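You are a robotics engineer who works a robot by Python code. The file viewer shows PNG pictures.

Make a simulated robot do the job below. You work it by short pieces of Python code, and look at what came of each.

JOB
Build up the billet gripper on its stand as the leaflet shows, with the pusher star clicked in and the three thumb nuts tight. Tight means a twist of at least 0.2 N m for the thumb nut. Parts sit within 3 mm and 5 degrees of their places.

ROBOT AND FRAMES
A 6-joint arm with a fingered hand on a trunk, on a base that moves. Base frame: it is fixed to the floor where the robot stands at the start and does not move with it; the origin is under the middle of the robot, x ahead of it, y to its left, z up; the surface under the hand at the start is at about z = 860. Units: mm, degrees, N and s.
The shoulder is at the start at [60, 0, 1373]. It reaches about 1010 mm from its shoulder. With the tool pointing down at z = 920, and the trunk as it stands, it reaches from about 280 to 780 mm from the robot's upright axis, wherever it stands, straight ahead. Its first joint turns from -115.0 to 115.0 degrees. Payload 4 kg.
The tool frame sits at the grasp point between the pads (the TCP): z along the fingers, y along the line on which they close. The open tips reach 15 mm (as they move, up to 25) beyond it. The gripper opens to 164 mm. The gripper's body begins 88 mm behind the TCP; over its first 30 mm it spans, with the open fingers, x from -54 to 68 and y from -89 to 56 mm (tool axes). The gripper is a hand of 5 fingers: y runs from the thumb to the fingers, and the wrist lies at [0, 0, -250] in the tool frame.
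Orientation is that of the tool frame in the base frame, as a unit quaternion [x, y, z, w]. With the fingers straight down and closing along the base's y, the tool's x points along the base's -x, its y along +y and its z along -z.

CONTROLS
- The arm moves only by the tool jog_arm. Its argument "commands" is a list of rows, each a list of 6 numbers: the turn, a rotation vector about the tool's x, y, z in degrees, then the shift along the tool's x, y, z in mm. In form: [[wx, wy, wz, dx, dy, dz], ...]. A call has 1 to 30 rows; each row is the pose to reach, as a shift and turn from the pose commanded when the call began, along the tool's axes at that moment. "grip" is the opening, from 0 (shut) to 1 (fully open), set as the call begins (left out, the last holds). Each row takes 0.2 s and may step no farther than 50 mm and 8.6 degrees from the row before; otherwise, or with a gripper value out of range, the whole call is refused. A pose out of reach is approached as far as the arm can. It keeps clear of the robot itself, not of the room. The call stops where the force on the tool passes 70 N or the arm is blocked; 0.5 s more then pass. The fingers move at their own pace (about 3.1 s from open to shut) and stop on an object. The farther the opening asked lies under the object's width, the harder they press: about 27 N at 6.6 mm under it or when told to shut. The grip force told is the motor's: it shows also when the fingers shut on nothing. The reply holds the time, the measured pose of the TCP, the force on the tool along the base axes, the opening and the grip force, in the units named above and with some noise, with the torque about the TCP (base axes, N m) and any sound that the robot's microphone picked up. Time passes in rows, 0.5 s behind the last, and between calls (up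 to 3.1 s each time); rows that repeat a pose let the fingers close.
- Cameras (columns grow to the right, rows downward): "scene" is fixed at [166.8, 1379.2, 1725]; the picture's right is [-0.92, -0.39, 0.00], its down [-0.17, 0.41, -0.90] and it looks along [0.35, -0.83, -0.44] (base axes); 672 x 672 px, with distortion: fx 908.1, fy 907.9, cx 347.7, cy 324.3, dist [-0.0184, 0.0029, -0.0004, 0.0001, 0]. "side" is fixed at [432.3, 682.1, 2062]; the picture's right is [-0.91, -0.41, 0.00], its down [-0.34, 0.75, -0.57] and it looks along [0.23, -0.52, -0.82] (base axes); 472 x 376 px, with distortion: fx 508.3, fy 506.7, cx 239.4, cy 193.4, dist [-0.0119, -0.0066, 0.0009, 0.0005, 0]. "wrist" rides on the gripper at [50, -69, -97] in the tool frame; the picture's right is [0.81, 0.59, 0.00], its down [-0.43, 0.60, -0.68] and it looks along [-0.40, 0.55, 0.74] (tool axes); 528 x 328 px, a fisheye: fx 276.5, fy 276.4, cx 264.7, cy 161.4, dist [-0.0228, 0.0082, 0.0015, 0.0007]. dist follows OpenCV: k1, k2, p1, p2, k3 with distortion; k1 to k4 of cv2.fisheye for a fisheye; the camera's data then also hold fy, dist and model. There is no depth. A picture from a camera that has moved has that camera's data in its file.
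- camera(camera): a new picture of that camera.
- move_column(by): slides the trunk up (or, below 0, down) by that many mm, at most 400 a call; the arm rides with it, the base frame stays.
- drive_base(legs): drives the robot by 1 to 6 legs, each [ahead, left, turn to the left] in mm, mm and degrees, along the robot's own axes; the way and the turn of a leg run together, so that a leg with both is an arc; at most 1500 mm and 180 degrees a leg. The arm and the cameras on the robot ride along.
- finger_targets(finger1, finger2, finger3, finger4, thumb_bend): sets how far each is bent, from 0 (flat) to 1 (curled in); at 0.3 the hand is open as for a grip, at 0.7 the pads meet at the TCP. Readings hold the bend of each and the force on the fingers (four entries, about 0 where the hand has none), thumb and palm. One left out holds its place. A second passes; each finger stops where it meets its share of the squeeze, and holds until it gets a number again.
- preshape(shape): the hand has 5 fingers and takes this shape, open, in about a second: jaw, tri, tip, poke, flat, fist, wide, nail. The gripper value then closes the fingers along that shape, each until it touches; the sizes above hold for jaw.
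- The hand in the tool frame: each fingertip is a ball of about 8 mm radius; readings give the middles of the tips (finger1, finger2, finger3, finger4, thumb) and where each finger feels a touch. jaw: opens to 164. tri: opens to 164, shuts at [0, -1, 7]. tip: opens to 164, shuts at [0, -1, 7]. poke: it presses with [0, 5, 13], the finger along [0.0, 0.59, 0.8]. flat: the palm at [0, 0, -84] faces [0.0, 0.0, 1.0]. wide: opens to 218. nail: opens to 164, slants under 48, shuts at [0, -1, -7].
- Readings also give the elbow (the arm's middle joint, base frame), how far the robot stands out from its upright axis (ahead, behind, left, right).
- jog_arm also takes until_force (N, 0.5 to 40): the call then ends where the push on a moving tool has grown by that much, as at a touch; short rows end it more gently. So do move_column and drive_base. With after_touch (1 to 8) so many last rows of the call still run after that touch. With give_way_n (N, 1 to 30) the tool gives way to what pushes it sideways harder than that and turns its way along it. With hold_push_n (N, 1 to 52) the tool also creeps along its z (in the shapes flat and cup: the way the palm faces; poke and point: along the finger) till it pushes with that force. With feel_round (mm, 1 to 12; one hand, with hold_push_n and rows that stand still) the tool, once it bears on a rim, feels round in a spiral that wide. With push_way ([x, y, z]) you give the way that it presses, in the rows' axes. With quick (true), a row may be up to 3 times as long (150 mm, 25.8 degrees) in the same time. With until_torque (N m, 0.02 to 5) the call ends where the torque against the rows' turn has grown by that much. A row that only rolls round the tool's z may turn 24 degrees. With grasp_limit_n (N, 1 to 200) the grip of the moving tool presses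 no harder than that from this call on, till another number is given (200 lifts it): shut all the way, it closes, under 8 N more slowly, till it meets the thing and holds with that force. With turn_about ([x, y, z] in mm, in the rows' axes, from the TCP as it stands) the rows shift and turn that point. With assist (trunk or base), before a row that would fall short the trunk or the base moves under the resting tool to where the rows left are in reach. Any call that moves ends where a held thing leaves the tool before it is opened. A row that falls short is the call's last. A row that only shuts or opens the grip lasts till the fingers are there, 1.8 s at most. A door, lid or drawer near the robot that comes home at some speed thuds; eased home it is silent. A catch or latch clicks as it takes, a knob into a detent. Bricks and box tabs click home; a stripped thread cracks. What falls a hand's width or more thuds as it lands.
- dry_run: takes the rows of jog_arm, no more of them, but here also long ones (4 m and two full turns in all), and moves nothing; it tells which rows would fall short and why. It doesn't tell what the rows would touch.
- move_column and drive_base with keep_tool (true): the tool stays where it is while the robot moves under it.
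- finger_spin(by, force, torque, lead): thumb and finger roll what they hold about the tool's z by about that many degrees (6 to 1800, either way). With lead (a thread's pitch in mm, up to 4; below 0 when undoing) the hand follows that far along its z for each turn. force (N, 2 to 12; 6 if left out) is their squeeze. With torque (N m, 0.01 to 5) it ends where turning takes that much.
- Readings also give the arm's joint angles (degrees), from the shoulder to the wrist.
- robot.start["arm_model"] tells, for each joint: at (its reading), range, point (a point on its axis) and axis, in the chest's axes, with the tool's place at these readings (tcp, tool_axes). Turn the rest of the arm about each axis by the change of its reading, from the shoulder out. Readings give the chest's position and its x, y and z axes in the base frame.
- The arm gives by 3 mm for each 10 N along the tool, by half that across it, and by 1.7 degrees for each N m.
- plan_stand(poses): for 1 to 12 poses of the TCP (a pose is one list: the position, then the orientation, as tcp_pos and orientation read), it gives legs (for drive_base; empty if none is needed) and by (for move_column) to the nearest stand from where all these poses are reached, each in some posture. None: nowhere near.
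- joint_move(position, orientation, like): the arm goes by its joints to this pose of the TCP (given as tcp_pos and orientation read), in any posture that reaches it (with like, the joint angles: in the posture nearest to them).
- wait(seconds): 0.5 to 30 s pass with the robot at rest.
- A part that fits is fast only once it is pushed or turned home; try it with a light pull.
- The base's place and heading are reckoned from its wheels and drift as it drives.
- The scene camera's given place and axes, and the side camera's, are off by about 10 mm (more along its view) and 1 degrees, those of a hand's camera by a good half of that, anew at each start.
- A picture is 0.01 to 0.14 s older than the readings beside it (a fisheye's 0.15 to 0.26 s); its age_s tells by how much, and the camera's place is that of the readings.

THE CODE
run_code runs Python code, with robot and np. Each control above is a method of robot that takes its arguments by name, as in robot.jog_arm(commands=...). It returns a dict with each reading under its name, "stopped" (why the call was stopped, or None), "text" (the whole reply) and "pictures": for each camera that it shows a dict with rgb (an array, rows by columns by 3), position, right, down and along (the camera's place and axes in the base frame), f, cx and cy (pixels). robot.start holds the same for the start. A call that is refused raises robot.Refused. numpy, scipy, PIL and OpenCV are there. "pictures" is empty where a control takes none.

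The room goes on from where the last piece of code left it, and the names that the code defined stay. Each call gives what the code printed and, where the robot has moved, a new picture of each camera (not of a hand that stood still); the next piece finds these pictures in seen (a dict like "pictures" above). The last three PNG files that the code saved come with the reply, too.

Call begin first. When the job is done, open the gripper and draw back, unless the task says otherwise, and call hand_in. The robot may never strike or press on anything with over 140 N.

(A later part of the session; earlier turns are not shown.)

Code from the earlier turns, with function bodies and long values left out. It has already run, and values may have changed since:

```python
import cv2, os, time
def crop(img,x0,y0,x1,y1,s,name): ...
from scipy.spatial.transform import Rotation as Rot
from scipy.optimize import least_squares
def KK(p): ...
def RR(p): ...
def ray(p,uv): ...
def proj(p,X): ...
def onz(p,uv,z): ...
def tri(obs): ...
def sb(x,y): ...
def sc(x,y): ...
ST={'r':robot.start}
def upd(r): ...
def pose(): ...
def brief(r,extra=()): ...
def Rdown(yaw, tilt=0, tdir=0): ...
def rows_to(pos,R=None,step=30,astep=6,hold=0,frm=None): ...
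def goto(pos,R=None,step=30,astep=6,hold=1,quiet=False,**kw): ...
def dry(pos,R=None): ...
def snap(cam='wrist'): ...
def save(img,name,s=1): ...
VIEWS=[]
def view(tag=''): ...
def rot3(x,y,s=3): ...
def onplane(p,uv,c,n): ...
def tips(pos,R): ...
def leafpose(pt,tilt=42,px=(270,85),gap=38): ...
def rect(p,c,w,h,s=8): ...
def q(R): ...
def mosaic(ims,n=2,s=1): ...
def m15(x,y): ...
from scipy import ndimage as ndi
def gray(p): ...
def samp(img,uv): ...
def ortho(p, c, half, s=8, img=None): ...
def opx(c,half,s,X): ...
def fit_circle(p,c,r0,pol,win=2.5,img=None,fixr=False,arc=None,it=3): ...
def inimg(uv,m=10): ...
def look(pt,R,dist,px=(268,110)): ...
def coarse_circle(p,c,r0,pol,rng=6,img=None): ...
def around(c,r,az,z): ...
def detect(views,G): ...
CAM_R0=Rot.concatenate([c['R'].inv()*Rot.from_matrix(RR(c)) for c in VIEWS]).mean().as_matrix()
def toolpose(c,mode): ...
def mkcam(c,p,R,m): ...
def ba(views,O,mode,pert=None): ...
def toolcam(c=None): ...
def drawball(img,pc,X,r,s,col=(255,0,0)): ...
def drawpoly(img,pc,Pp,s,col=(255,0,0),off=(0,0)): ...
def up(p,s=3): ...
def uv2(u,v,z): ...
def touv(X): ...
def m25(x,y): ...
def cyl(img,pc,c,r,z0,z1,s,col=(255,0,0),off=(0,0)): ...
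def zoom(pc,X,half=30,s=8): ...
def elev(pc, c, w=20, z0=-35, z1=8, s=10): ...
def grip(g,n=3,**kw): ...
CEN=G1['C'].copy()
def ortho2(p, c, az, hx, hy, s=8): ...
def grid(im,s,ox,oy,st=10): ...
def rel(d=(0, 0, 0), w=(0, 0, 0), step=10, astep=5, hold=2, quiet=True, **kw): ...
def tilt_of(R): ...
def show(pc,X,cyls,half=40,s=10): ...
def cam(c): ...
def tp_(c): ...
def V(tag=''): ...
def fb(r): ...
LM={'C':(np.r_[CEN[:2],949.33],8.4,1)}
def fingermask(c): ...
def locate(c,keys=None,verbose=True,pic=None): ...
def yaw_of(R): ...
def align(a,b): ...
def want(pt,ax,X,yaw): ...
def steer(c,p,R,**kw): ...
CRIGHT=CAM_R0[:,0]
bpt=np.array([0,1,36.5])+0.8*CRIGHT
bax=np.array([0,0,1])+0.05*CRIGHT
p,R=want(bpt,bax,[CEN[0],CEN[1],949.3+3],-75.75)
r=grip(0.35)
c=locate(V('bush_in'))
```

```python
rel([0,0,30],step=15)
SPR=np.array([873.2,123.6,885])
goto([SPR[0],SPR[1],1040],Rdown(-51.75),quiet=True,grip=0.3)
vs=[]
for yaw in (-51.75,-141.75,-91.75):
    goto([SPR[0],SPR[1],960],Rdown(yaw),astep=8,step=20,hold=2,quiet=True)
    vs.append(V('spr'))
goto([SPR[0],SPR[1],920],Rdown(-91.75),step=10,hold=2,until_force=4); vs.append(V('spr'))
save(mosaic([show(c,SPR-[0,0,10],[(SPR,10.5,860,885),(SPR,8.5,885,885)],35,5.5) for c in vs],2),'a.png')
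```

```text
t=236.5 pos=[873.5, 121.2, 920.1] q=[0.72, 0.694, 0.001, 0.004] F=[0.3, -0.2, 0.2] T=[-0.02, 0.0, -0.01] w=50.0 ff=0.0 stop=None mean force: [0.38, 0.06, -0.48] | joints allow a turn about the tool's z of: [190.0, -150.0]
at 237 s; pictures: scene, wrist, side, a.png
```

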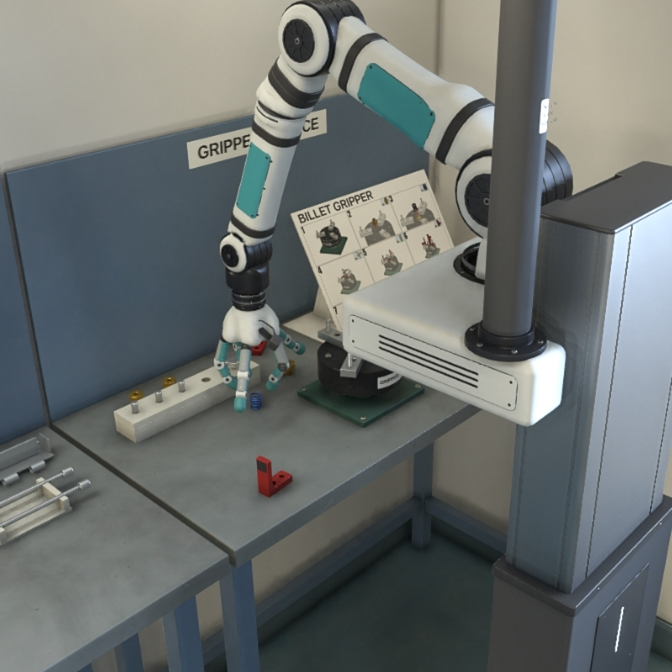

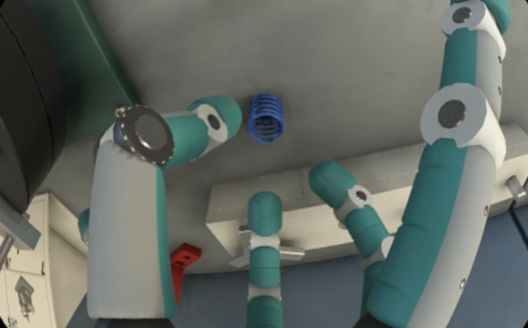

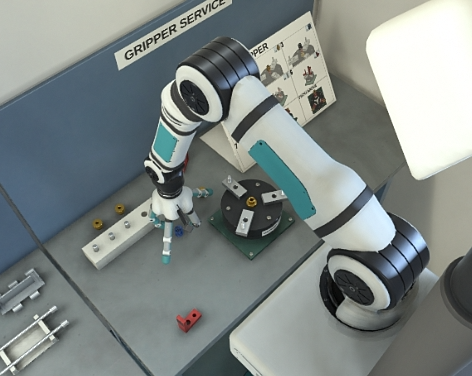

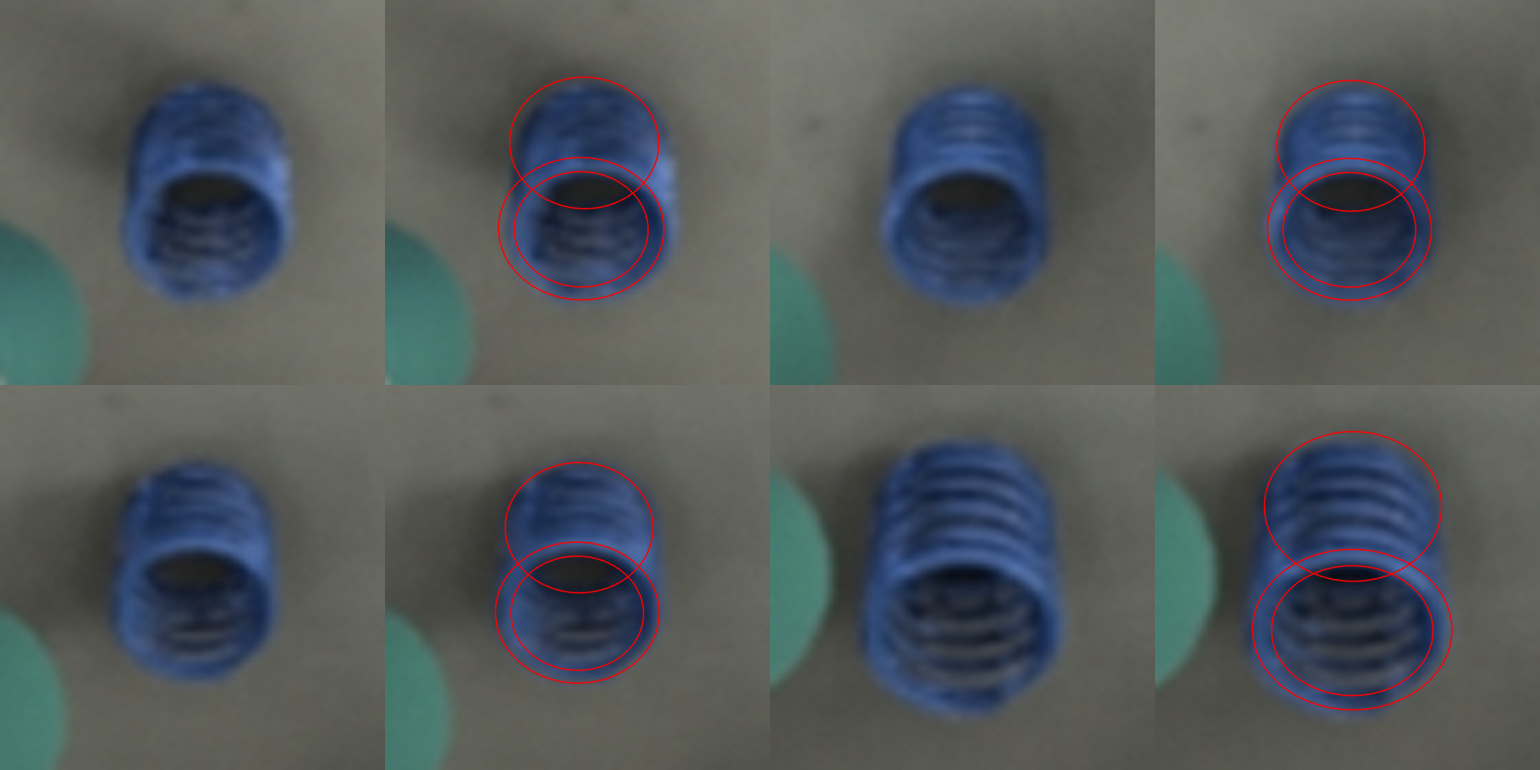

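```python
def ring(r,z,n=48,c=(0,0)):
    th=np.linspace(0,2*np.pi,n,endpoint=False); return np.c_[c[0]+r*np.cos(th),c[1]+r*np.sin(th),z+0*th]
def rev(*prof): return np.vstack([ring(r,z) for r,z in prof])
def box(x0,x1,y0,y1,z0,z1): return np.array([[x,y,z] for x in(x0,x1) for y in(y0,y1) for z in(z0,z1)],float)
def chan(p,kind):
    a=p['rgb'].astype(np.float32); s=a.sum(2)+45
    if kind=='blue': return 255*(a[...,2]-a[...,1])/s
    if kind=='brass': return 255*(a[...,0]-a[...,2])/s
    if kind=='red': return 255*(a[...,0]-a[...,1])/s
    if kind=='gray': return a.mean(2)
def contour(pc,parts,T):
    # T=(p,R) of the model; gives silhouette points (model frame), their pixels and outward normals
    p,R=T; hs=[];out=[]
    for P_ in parts:
        uv=proj(pc,p+R.apply(P_)).astype(np.float32); idx=cv2.convexHull(uv,returnPoints=False).ravel(); hs.append((P_[idx],uv[idx]))
    for j,(X,U) in enumerate(hs):
        cen=U.mean(0)
        for i in range(len(X)):
            a,b=X[i],X[(i+1)%len(X)]; e=U[(i+1)%len(X)]-U[i]; L=np.linalg.norm(e)
            if L<1e-3: continue
            n=np.array([e[1],-e[0]])/L
            if n@(U[i]-cen)<0: n=-n
            m=max(1,int(round(L/2)))
            for t in (np.arange(m)+.5)/m:
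                u=U[i]+t*e
                if any(k!=j and cv2.pointPolygonTest(hs[k][1],(float(u[0]+n[0]*.7),float(u[1]+n[1]*.7)),False)>0 for k in range(len(hs))): continue
                out.append((a+t*(b-a),n))
    X=np.array([o[0] for o in out]);N=np.array([o[1] for o in out])
    return X,proj(pc,p+R.apply(X)),N
def silfit(pcs,parts,T,kind,sig=(3,3,0.3,0.01,0.01,0.01),win=5,it=4,pol=-1,thr=3,mask=True,verbose=True):
    # sig: prior on shift (mm) and turn (deg), in the axes of the frame in which T is given
    p0,R0=T; x=np.zeros(6); sig=np.array(sig,float)
    mk=lambda x:(p0+x[:3],Rot.from_rotvec(np.radians(x[3:]))*R0)
    ch=[chan(pc,kind) for pc in pcs]; fm=[ndi.binary_dilation(teal(pc),iterations=2).astype(float) for pc in pcs]
    for k in range(it):
        D=[]
        for pc,g,m in zip(pcs,ch,fm):
            X,U,N=contour(pc,parts,mk(x)); ts=np.linspace(-win,win,int(win*8)+1)
            S=U[:,None,:]+N[:,None,:]*ts[None,:,None]
            gr=np.gradient(ndi.gaussian_filter1d(samp(g,S),2,axis=1),ts,axis=1); gr=gr*pol if pol else np.abs(gr)
            j=gr.argmax(1); E=S[np.arange(len(S)),j]
            ok=(gr.max(1)>thr)&(j>0)&(j<len(ts)-1)&(U[:,0]>6)&(U[:,0]<pc['rgb'].shape[1]-7)&(U[:,1]>6)&(U[:,1]<pc['rgb'].shape[0]-7)
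            if mask: ok&=ndi.map_coordinates(m,[E[:,1],E[:,0]],order=0,mode='nearest')<.5
            if 'occ' in pc: ok&=ndi.map_coordinates(pc['occ'].astype(float),[E[:,1],E[:,0]],order=0,mode='nearest')<.5
            if ok.sum()>2: D.append((pc,X[ok],E[ok],N[ok]))
        def f(x):
            p,R=mk(x); return np.r_[np.concatenate([((proj(pc,p+R.apply(X))-E)*N).sum(1) for pc,X,E,N in D])/0.5,x/sig]
        def loss(z):
            n=len(z)-6; r=np.vstack([np.log1p(z),1/(1+z),-1/(1+z)**2]); r[:,n:]=np.vstack([z[n:],np.ones(6),np.zeros(6)]); return r
        s=least_squares(f,x,loss=loss,x_scale=np.minimum(sig,1)); x=s.x; win=max(2,win*0.65)
    res=s.fun[:-6]*0.5
    if verbose: print('fit',x,'n',len(res),'med',np.median(res).round(2),'mad',np.median(np.abs(res)).round(2))
    ST['edges']=D
    return mk(x)
def teal(c):
    a=c['rgb'].astype(np.float32); s=a.sum(2)+30
    return ((a[...,1]-a[...,0])/s>0.09)&((a[...,1]-a[...,2])/s>-0.02)
def showfit(pc,parts,T,half=40,s=9,both=True,cen=None):
    p,R=T; im,off=zoom(pc,p+R.apply(np.vstack(parts).mean(0)) if cen is None else cen,half,s); raw=im.copy()
    X,U,N=contour(pc,parts,T)
    for u in U: cv2.circle(im,tuple(np.round((u-off+.5)*s-.5).astype(int).tolist()),2,(255,255,0),-1)
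    for d in ST.get('edges',[]):
        if d[0] is pc:
            for u in d[2]: cv2.circle(im,tuple(np.round((u-off+.5)*s-.5).astype(int).tolist()),1,(255,0,255),-1)
    return np.hstack([raw,im]) if both else im
I3=Rot.identity()
M_SPR=[rev((9.8,0),(10.6,1),(10.6,24),(9.8,25))]
T=silfit(vs,M_SPR,(np.array([873.2,123.6,860.5]),I3),'blue',sig=(3,3,1,.01,.01,.01)); print(T[0]); SPR=T[0]
c=vs[-1]; T=silfit([c],M_SPR,T,'blue'); print(T[0]-c['P'])
r=rel([*(T[0]-c['P'])[:2],900-c['P'][2]],step=5,until_force=3,grip=0.22)
c=V(); T=silfit([c],M_SPR,T,'blue'); print(T[0]-c['P'],c['P'],tilt_of(c['RT']))
save(showfit(c,M_SPR,T),'a.png')
```

```text
fit [-0.13  0.1   1.07  0.   -0.   -0.  ] n 257 med 0.01 mad 0.67
[873.07 123.7  861.57]
fit [-0.29 -0.63  0.05  0.   -0.   -0.  ] n 71 med 0.0 mad 0.26
[ -1.45   1.62 -58.53]
fit [ 0.24  1.04  0.03  0.   -0.   -0.  ] n 64 med 0.0 mad 0.3
[  1.67   0.28 -38.28] [871.35 123.83 899.93] [0.22 0.32 0.  ]
at 238 s; pictures: scene, wrist, side, a.png
```

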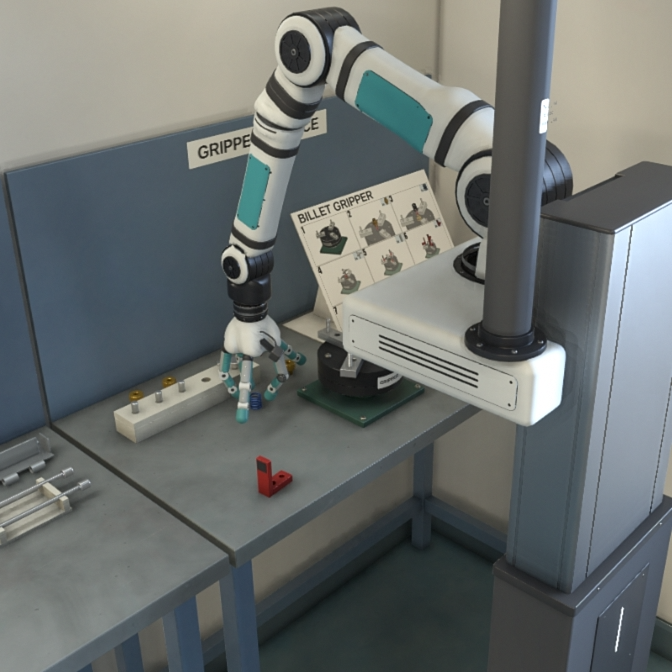

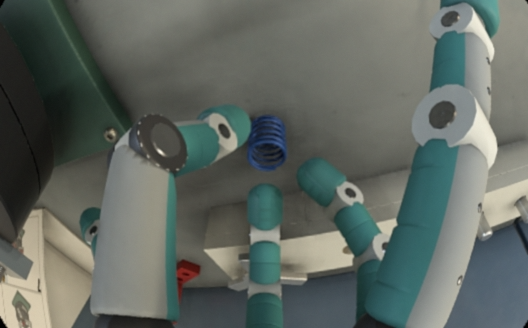

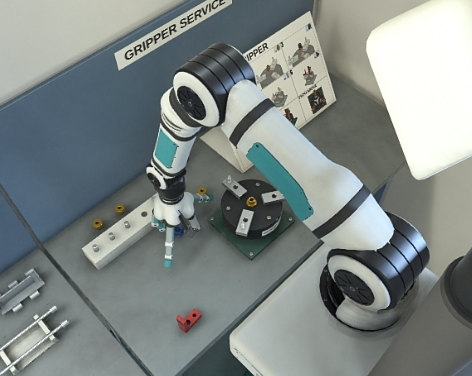

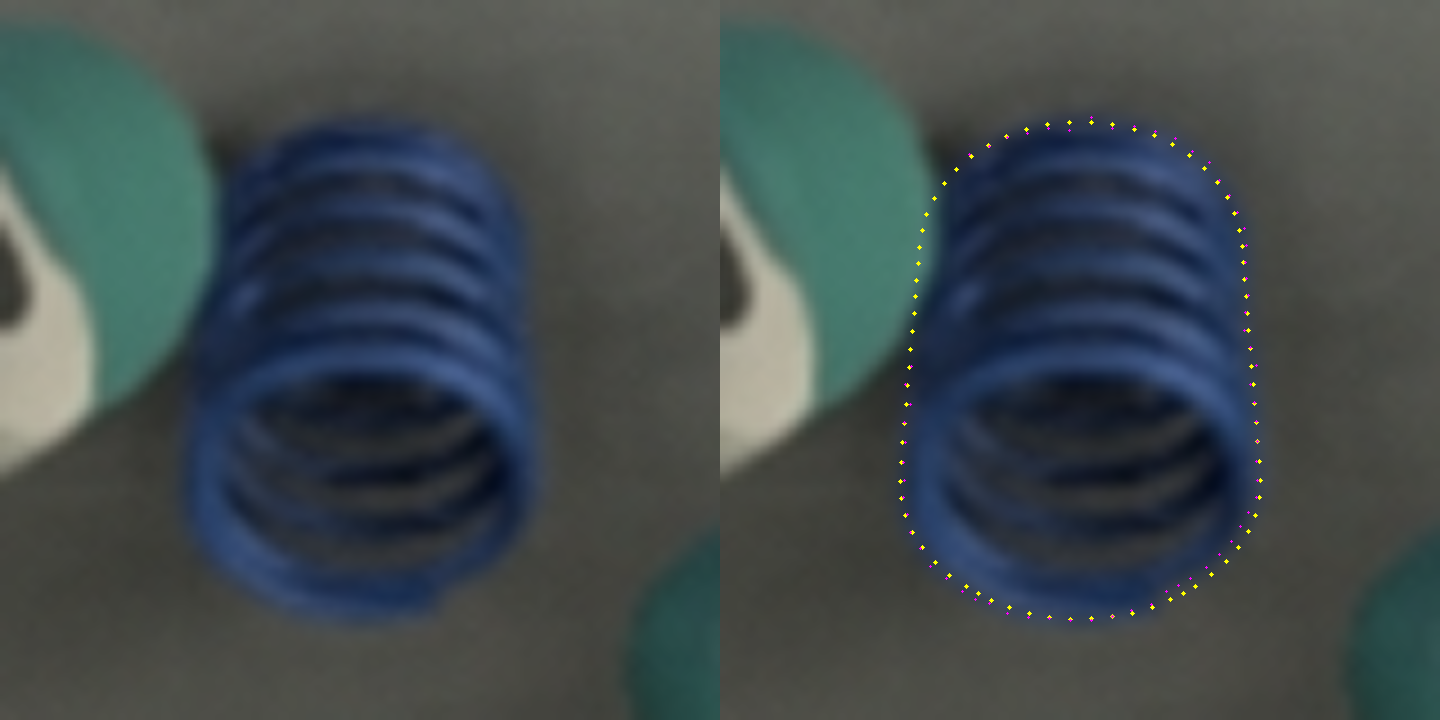

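```python
def centre_on(parts,T,kind,z,off=(0,0,0),tol=0.5,n=3,fit=None,**kw):
    for i in range(n+1):
        c=V(); T=silfit([c],parts,T,kind,verbose=False) if fit is None else fit(c,T)
        d=T[0]-(c['P']+c['RT'].apply(off)); d[2]=z-c['P'][2]; print('  err',d,'P',c['P'])
        if i==n or (np.linalg.norm(d[:2])<tol and abs(d[2])<0.8): break
        r=rel(d,step=3,until_force=3,**kw)
        if r['stopped']: break
    return c,T
c,T=centre_on(M_SPR,T,'blue',887)
r=grip(0,n=10,grasp_limit_n=7); fb(r)
c0=V()
r=rel([0,0,6],step=2); fb(r)
c=V(); 
def toT(c,T): return c['RT'].inv().apply(T[0]-c['P']),c['RT'].inv()*T[1]
def toW(c,T): return c['P']+c['RT'].apply(T[0]),c['RT']*T[1]
TH=toT(c0,T); print(TH[0])
tc=toolcam(c); TH=silfit([tc],M_SPR,TH,'blue',sig=(2,2,1,5,5,.01)); print(TH[0],TH[1].apply([0,0,-1]))
save(showfit(tc,M_SPR,TH),'a.png')
```

```text
err [  1.75   0.25 -12.93] P [871.35 123.83 899.93]
  err [-1.08 -0.23  0.82] P [874.43 124.44 886.18]
  err [ 0.13  0.65 -0.02] P [872.07 123.44 887.02]
  err [ 0.61 -0.72 -0.76] P [872.58 125.27 887.76]
   w 17.6 ff [0.1, 3.6, 3.6, 0.0, 6.2, 0.0] tips [[8.8, 11.6, 5.6], [-10.3, 12.9, 5.5], [0.0, -16.8, 6.2]] ['mean force: [0.04, -0.18, -0.04]', 'touch: [-, [6.1, 7.1, 6.0], [-8.0, 6.7, 6.2], -, [0.1, -11.0, 5.5]]'] None
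   w 17.8 ff [0.1, 3.6, 3.6, 0.1, 6.3, 0.1] tips [[8.8, 11.6, 5.6], [-10.3, 12.9, 5.5], [0.0, -16.8, 6.2]] ['mean force: [0.21, 0.13, 0.04]', 'touch: [-, [6.4, 6.9, 5.9], [-9.1, 7.7, 6.5], -, [-0.9, -10.7, 6.1]]'] None
[-0.57  0.52 25.93]
fit [ 0.86 -2.1  -0.32  3.37  2.09 -0.  ] n 38 med 0.0 mad 0.2
[ 0.29 -1.58 25.61] [ 0.04 -0.06  1.  ]
at 246 s; pictures: scene, wrist, side, a.png
```

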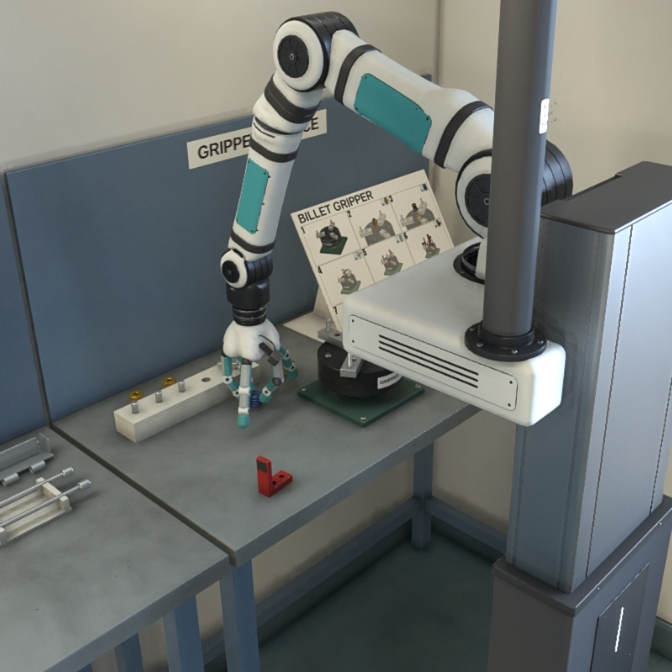

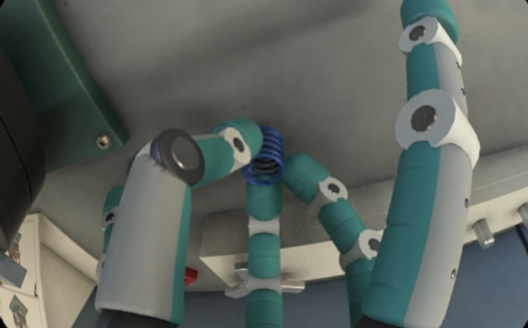

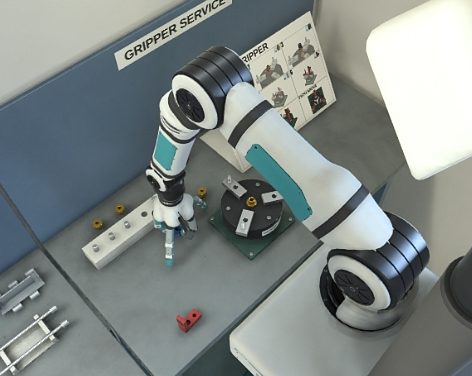

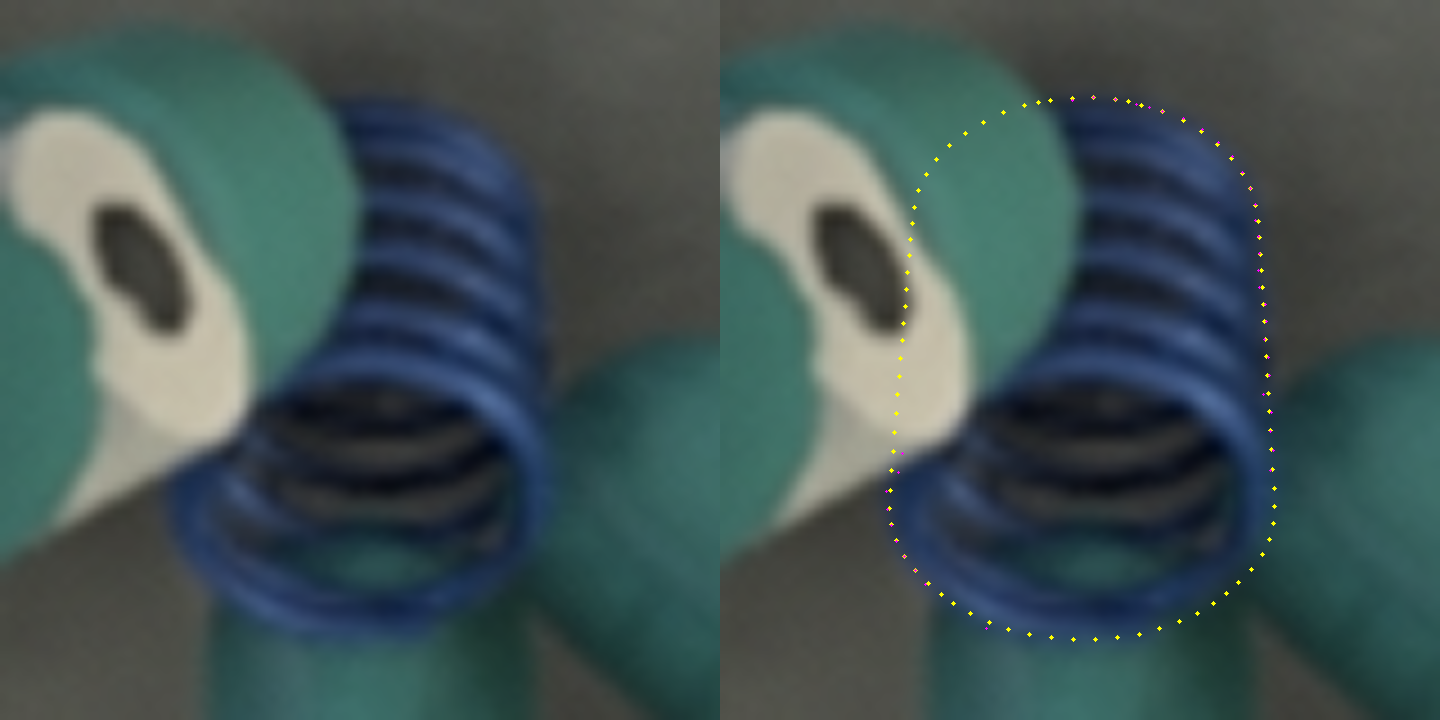

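```python
for cc in (cam(VIEWS[-3]),cam(VIEWS[-4]),cam(VIEWS[-6]),c0):
    t_=silfit([toolcam(cc)],M_SPR,toT(cc,T),'blue',sig=(2,2,1,5,5,.01)); print(t_[0],t_[1].apply([0,0,-1]))
r=rel([0,0,130],step=15); fb(r)
r=goto([CEN[0],CEN[1],1030],Rdown(-75.75),step=25); fb(r)
c=locate(V()); tc=toolcam(c); TH=silfit([tc],M_SPR,TH,'blue',sig=(2,2,1,5,5,.01)); print(TH[0],TH[1].apply([0,0,-1]))
save(showfit(tc,M_SPR,TH),'a.png')
```

```text
fit [-0.14  0.27 -0.32 -3.36 -2.37 -0.  ] n 62 med -0.1 mad 0.33
[-0.72  0.79 25.66] [-0.04  0.05  1.  ]
fit [-1.1  -0.13  0.94 -2.52 -1.99 -0.  ] n 63 med 0.08 mad 0.28
[ 0.16  0.81 26.18] [-0.03  0.04  1.  ]
fit [-0.23 -0.17  0.59  2.3   2.34  0.  ] n 67 med 0.08 mad 0.26
[ 0.71  1.42 38.74] [ 0.04 -0.05  1.  ]
fit [ 0.9  -1.89 -0.52  2.4   1.8   0.  ] n 36 med -0.01 mad 0.23
[ 0.33 -1.38 25.41] [ 0.04 -0.05  1.  ]
   w 18.3 ff [0.0, 4.2, 3.8, 0.1, 7.3, 0.0] tips [[10.2, 12.1, 5.8], [-10.3, 12.9, 5.5], [-0.5, -16.1, 6.0]] ['mean force: [-0.59, -0.06, 0.14]', 'touch: [-, [5.7, 7.2, 5.7], [-8.4, 7.7, 6.3], -, [0.0, -11.2, 5.6]]'] None
t=250.1 pos=[712.8, 9.1, 1027.9] q=[0.613, 0.79, 0.001, -0.001] F=[-0.1, -1.0, 0.9] T=[-0.01, -0.02, 0.0] w=18.3 ff=7.3 stop=None touch: [-, [6.3, 7.2, 5.5], [-7.9, 8.9, 6.3], -, [0.1, -10.8, 6.1]] | joints allow a turn about the tool's z of: [230.0, -110.0]
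   w 18.3 ff [0.0, 3.9, 3.8, 0.1, 6.8, 0.0] tips [[8.4, 13.0, 6.2], [-10.3, 12.9, 5.5], [-0.5, -16.1, 6.0]] ['touch: [-, [6.3, 7.2, 5.5], [-7.9, 8.9, 6.3], -, [0.1, -10.8, 6.1]]'] None
loc ['HB', 'HC', 'SA', 'SB'] corr [-1.14 -0.85  0.42  0.   -0.03 -0.14] res 0.26 P [ 711.45    8.95 1028.03] tilt [-0.19  0.04] yaw -75.8
fit [-0.41 -0.51  0.71  3.13 -0.91 -0.  ] n 34 med 0.03 mad 0.37
[-0.13 -2.09 26.32] [ 0.03 -0.12  0.99]
at 250 s; pictures: scene, wrist, side, a.png
```

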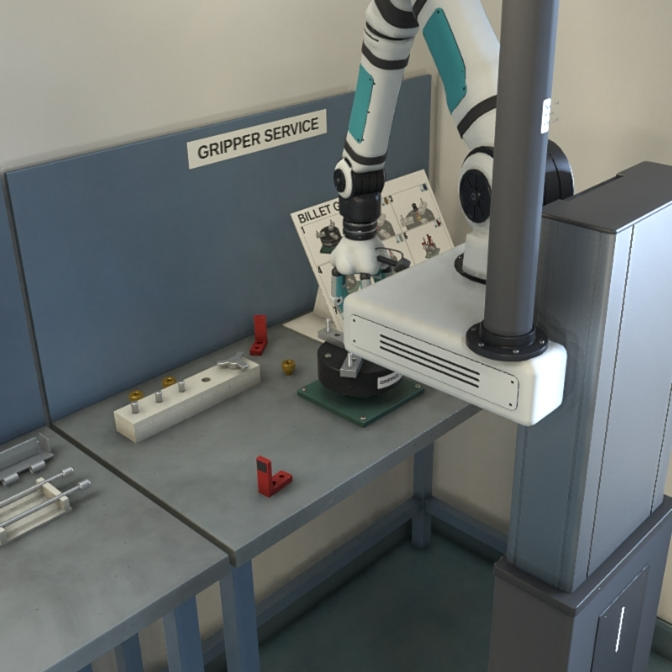

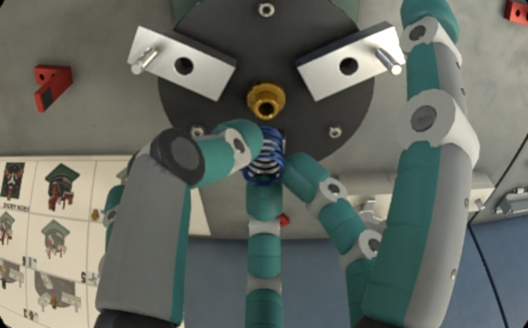

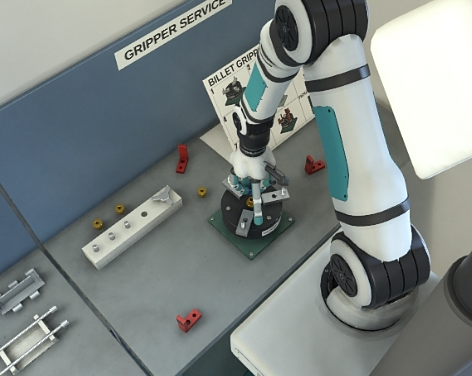

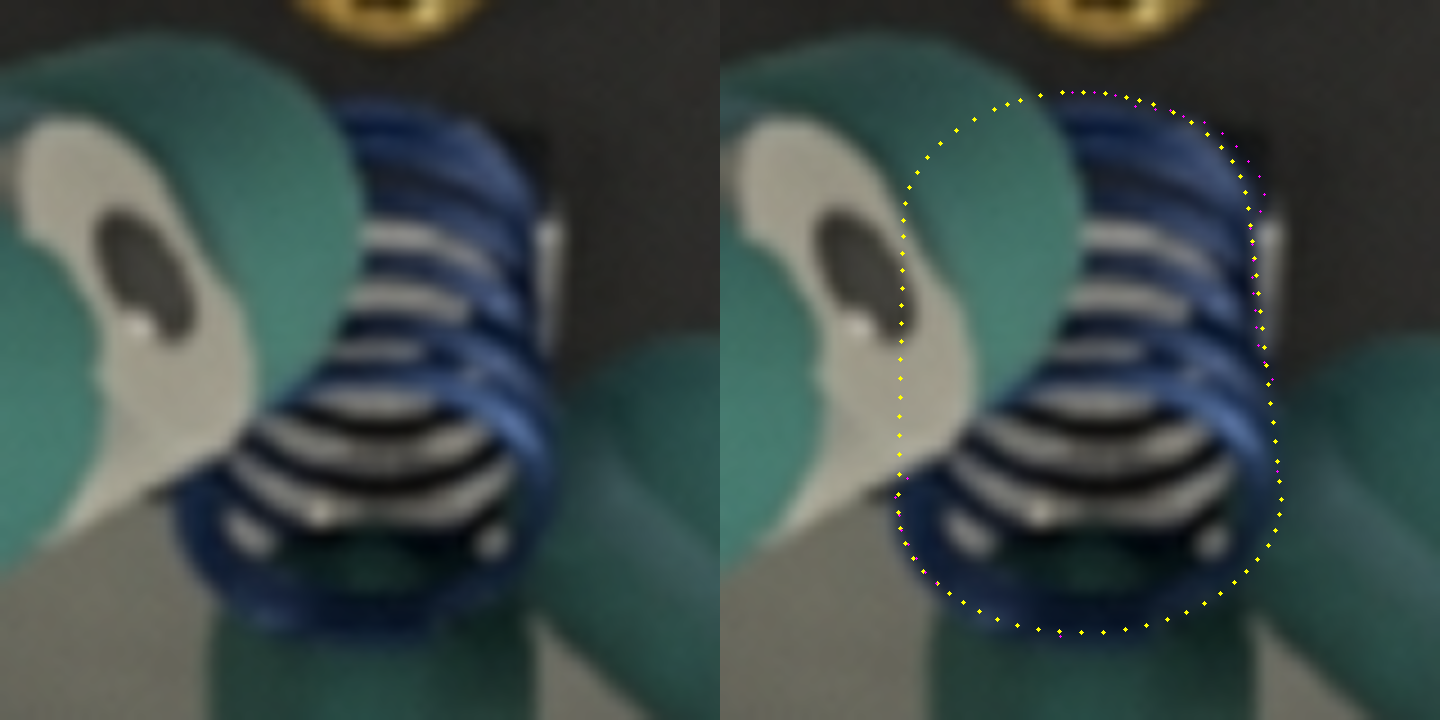

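```python
spt=np.array([0.1,-1.3,25.7]); sax=np.array([0.015,-0.02,1])
def servo(pt,ax,X,yaw,tol=0.4,n=4,ztol=0.7,keys=None,gain=1.0,**kw):
    p,R=want(pt,ax,X,yaw)
    for i in range(n+1):
        c=locate(V(),keys=keys,verbose=False); e=c['P']+c['RT'].apply(pt)-X; w=np.degrees((R*c['RT'].inv()).as_rotvec())
        print('  tip err',e,'rot',w)
        if i==n or (np.linalg.norm(e[:2])<tol and abs(e[2])<ztol and np.linalg.norm(w)<0.7): break
        if np.linalg.norm(w)<0.5: r=rel(-e*(gain if i else 1),step=5,until_force=3,**kw)
        else: r=steer(c,p,R,step=5,until_force=3,**kw)
        if r['stopped']: break
    return c
c=servo(spt,sax,np.r_[CEN[:2],972.0],-75.75)
save(show(c,CEN+[0,0,26],[(CEN,13,957.3,957.3),(CEN,8,968.5,968.5),(CEN,10.6,973,996)],45,9),'a.png')
```

```text
tip err [-0.82 -1.23 30.28] rot [-0.75 -1.28  0.04]
  tip err [ 0.21 -0.22  1.79] rot [-0.22 -0.16 -0.  ]
  tip err [-0.71  0.28 -0.15] rot [-0.27 -0.14 -0.01]
  tip err [0.36 0.09 0.43] rot [-0.27 -0.16  0.01]
at 254 s; pictures: scene, wrist, side, a.png
```

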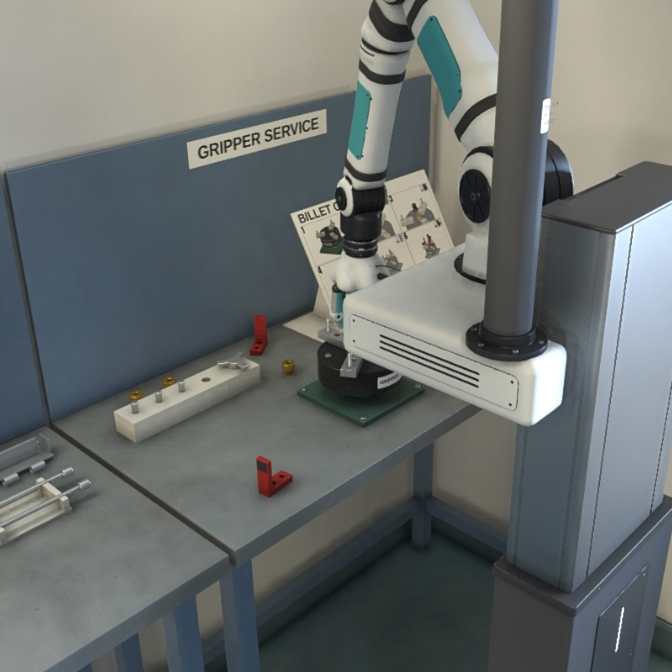

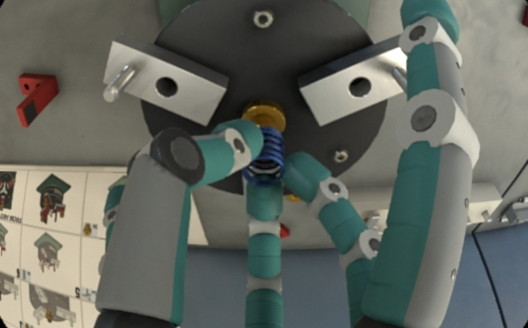

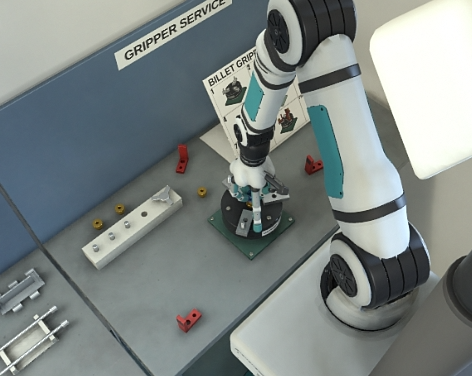

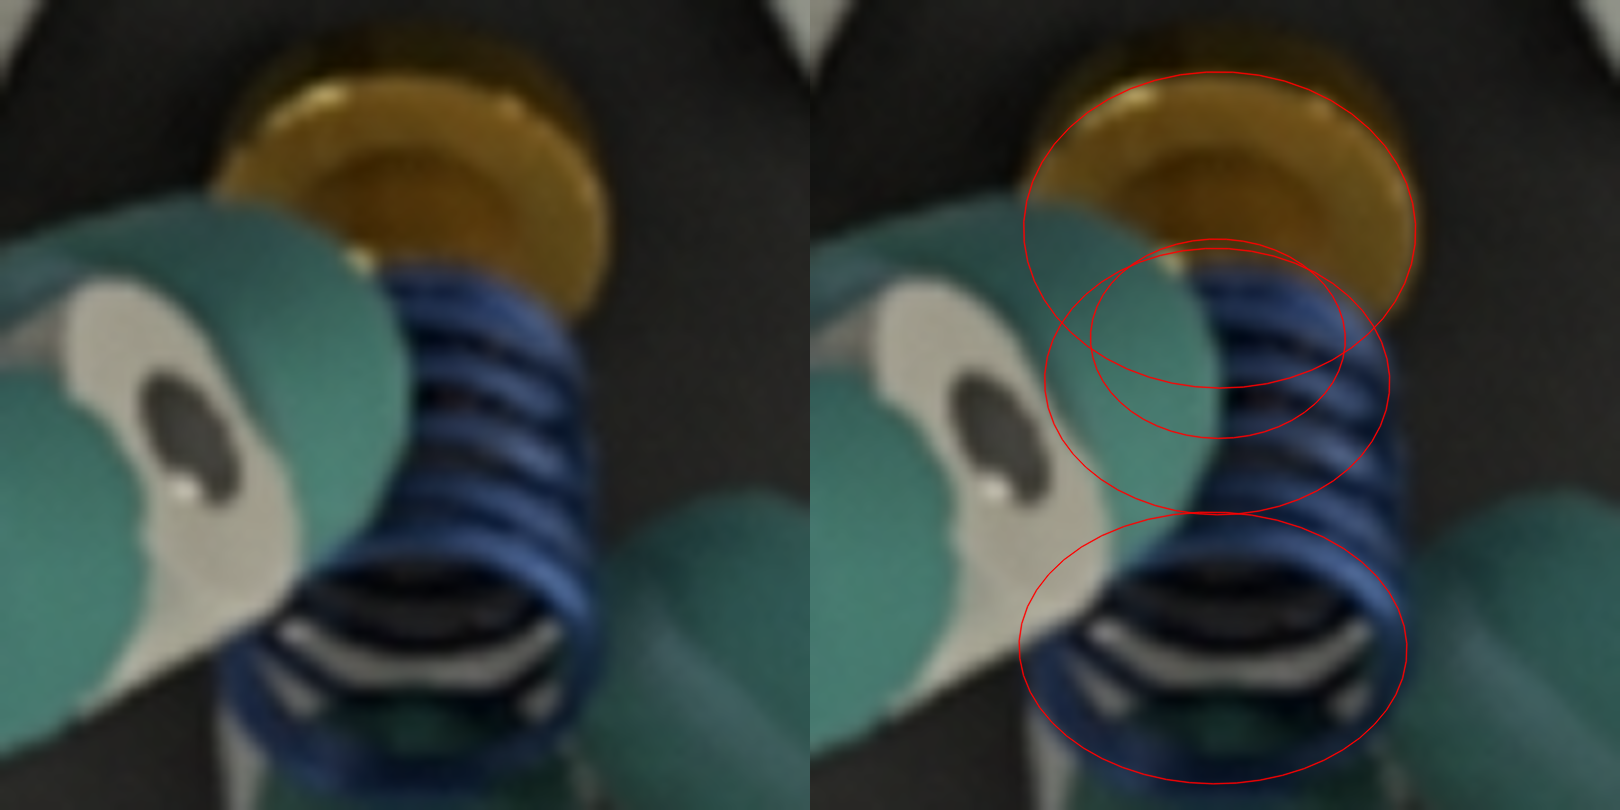

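```python
r=rel([-0.2,0,-16.5],step=1,until_force=2.5,quiet=False); fb(r)
c=locate(V()); print('tip',c['P']+c['RT'].apply(spt)-np.r_[CEN[:2],957.3])
save(show(c,CEN+[0,0,18],[(CEN,13,957.3,957.3),(CEN,10.6,958.3,981.3)],45,9),'a.png')
```

```text
t=257.5 pos=[712.9, 9.8, 983.6] q=[0.613, 0.79, 0.004, 0.009] F=[0.3, -0.2, 1.0] T=[0.0, 0.0, 0.02] w=17.8 ff=7.0 stop=stopped in row 17: the force on the tool changed by as much as was asked; the commanded pose now lies on the row's line, as far along as the tool got touch: [-, [6.1, 8.1, 6.8], [-7.6, 8.2, 6.2], -, [0.5, -10.7, 5.5]] | joints allow a turn about the tool's z of: [230.0, -110.0] | stopped in row 17: the force on the tool changed by as much as was asked; the commanded pose now lies on the row's line, as far along as the tool got
   w 17.8 ff [0.1, 4.5, 3.9, 0.0, 7.2, 0.1] tips [[9.0, 12.4, 7.0], [-10.3, 12.9, 5.5], [-0.5, -16.1, 6.0]] ['touch: [-, [6.1, 8.1, 6.8], [-7.6, 8.2, 6.2], -, [0.5, -10.7, 5.5]]'] stopped in row 17: the force on the tool changed by as much as was asked; the commanded pose now lies on the row's line, as far along as the tool got
loc ['HB', 'HC', 'SA', 'SC'] corr [ 0.1   0.18  0.03 -0.01 -0.03 -0.06] res 0.21 P [711.97   9.31 983.87] tilt [0.26 1.1 ] yaw -75.75
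tip [ 0.15 -1.07  0.86]
at 258 s; pictures: scene, wrist, side, a.png
```

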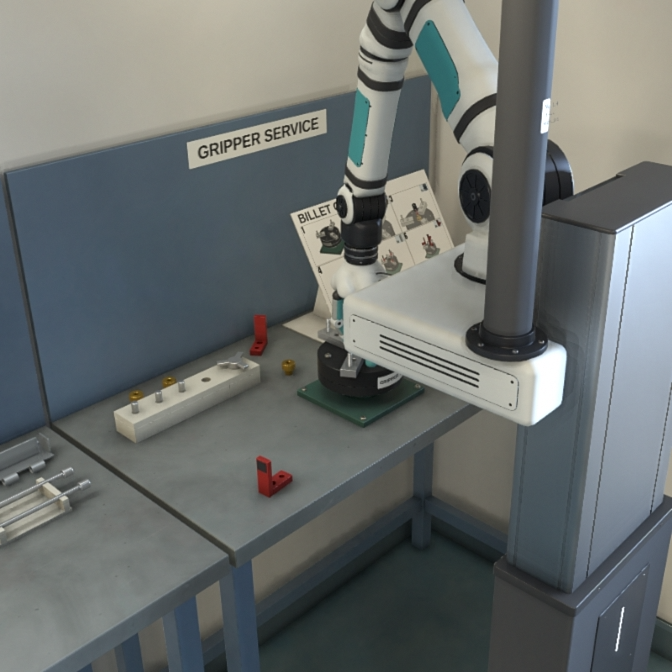

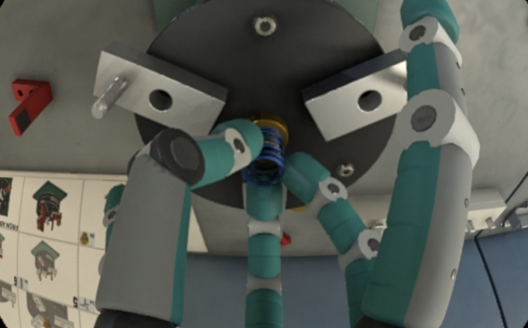

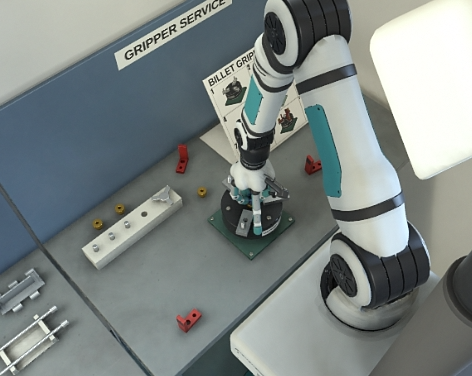

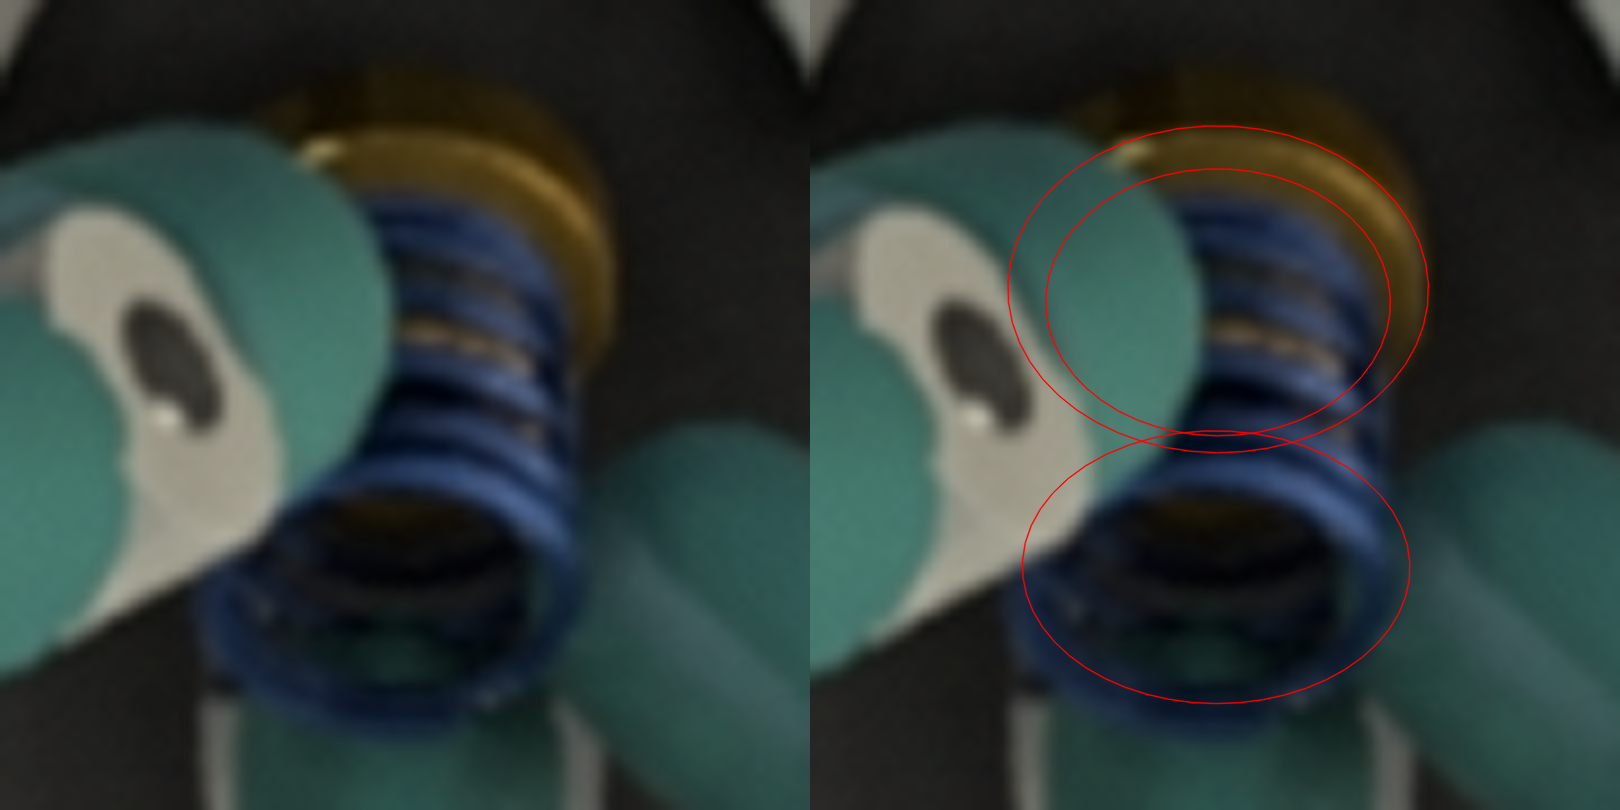

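```python
r=rel([0,0.6,0]); r=grip(0.2,n=5); fb(r)
r=rel([0,0,45],step=6,until_force=5); r=grip(0.35)
c1=locate(V()); 
r=goto([CEN[0],CEN[1],1030],Rdown(-150),astep=8,quiet=True,hold=2); c2=locate(V())
T=silfit([c1,c2],M_SPR,(np.r_[CEN[:2],958.5],I3),'blue',sig=(2,2,2,4,4,.01)); print(T[0]-np.r_[CEN[:2],957.3],T[1].apply([0,0,1]))
save(np.vstack([showfit(c,M_SPR,T,35,8) for c in (c1,c2)]),'a.png')
```

```text
w 32.5 ff [0.0, 0.0, 0.0, 0.0, 0.0, 0.0] tips [[14.1, 19.7, 7.1], [-14.8, 19.0, 7.1], [0.3, -23.2, 6.8]] ['mean force: [-0.04, -0.03, 0.39]'] None
loc ['HA', 'HB', 'HC', 'SA'] corr [ 0.32 -0.18  0.33 -0.   -0.04 -0.07] res 0.11 P [ 712.01   10.8  1028.57] tilt [0.36 1.16] yaw -75.74
loc ['HA', 'HB', 'HC', 'SA', 'SB'] corr [ 0.18  0.51 -0.35  0.05 -0.    0.09] res 0.22 P [ 709.98   10.04 1031.12] tilt [0.2  0.01] yaw -149.84
fit [ 0.49  0.55  1.59  2.59  2.14 -0.  ] n 142 med -0.39 mad 0.6
[0.49 0.55 2.79] [ 0.04 -0.05  1.  ]
at 268 s; pictures: scene, wrist, side, a.png
```

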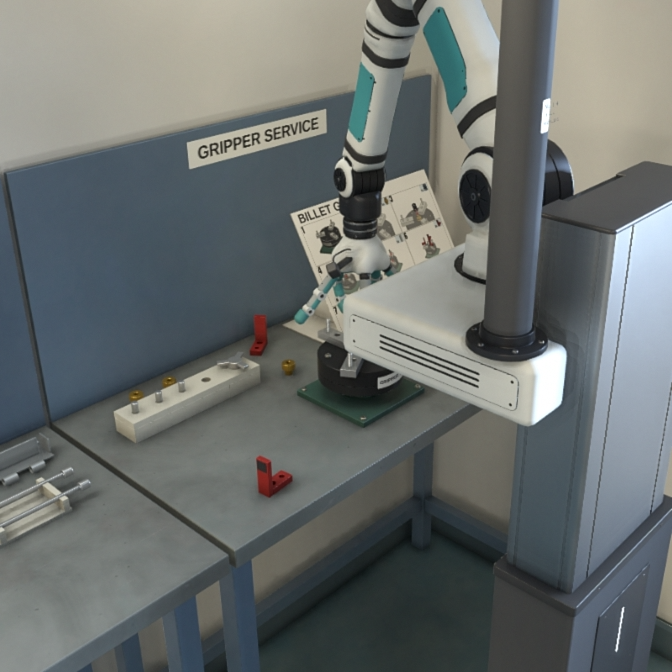

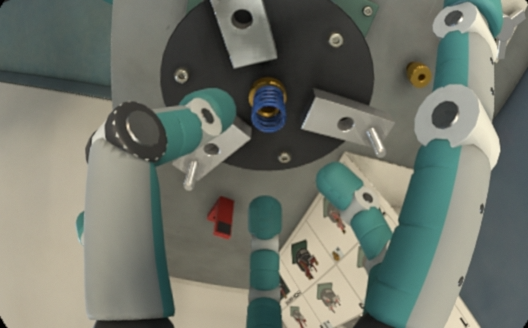

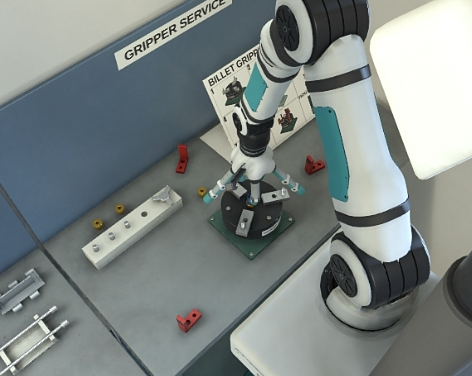

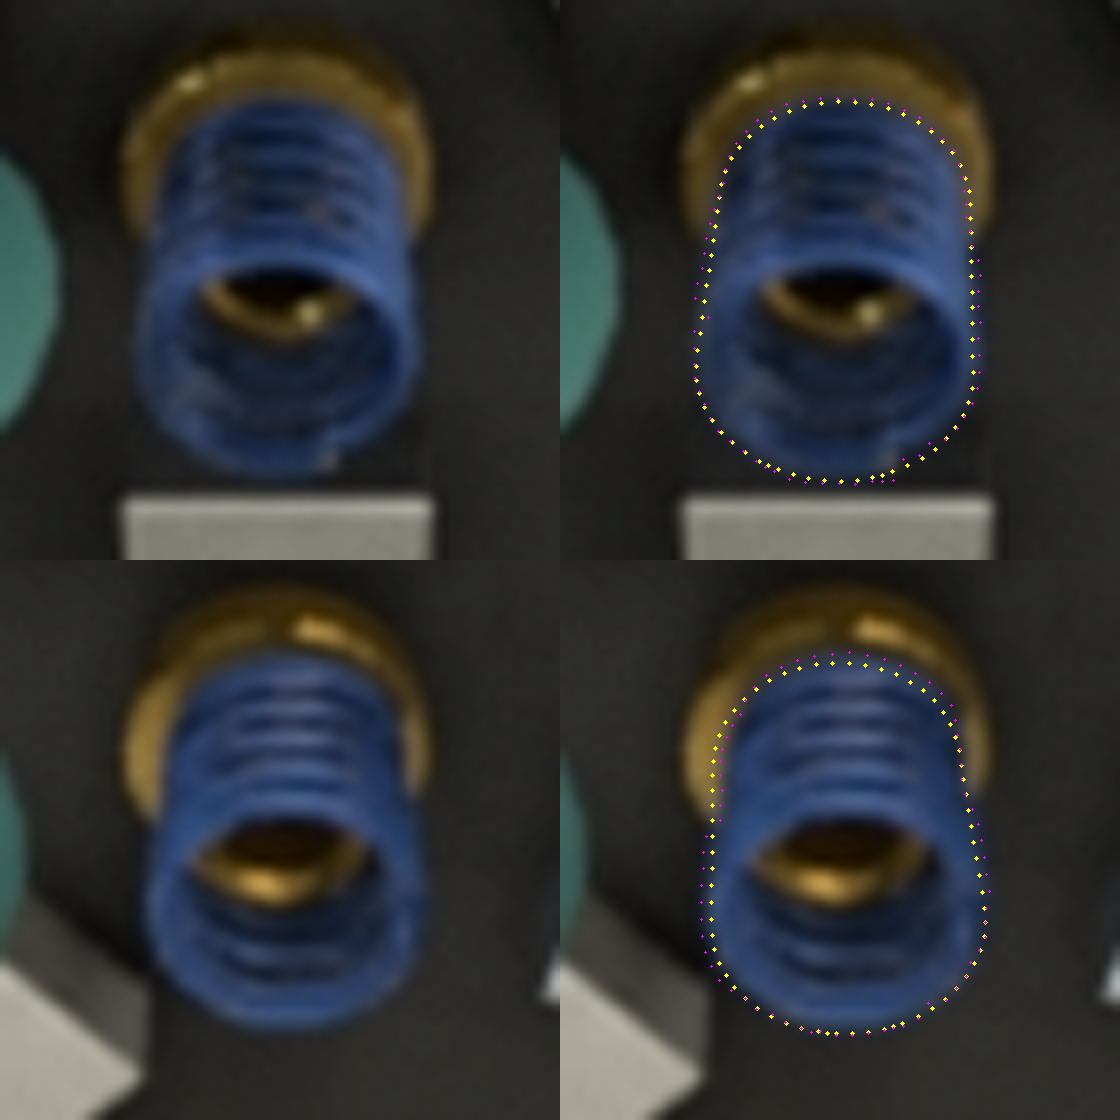

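```python
STAR=np.array([946.2,62.0,913.5])
goto([STAR[0],STAR[1],1030],Rdown(-111.75),astep=8,quiet=True,grip=0.4)
vs=[]
for yaw in (-111.75,-51.75):
    goto([STAR[0],STAR[1],975],Rdown(yaw),astep=8,step=20,hold=2,quiet=True)
    vs.append(V('star'))
save(mosaic([grid(ortho2(c,STAR,-81.75,45,45,8),8,360,360) for c in vs],2),'a.png')
save(mosaic([up(c,2.5) for c in vs],1),'b.png')
s_=snap('scene'); save(zoom(s_,STAR,35,12)[0],'c.png')
```

```text
at 274 s; pictures: scene, wrist, side, a.png, b.png, c.png
```

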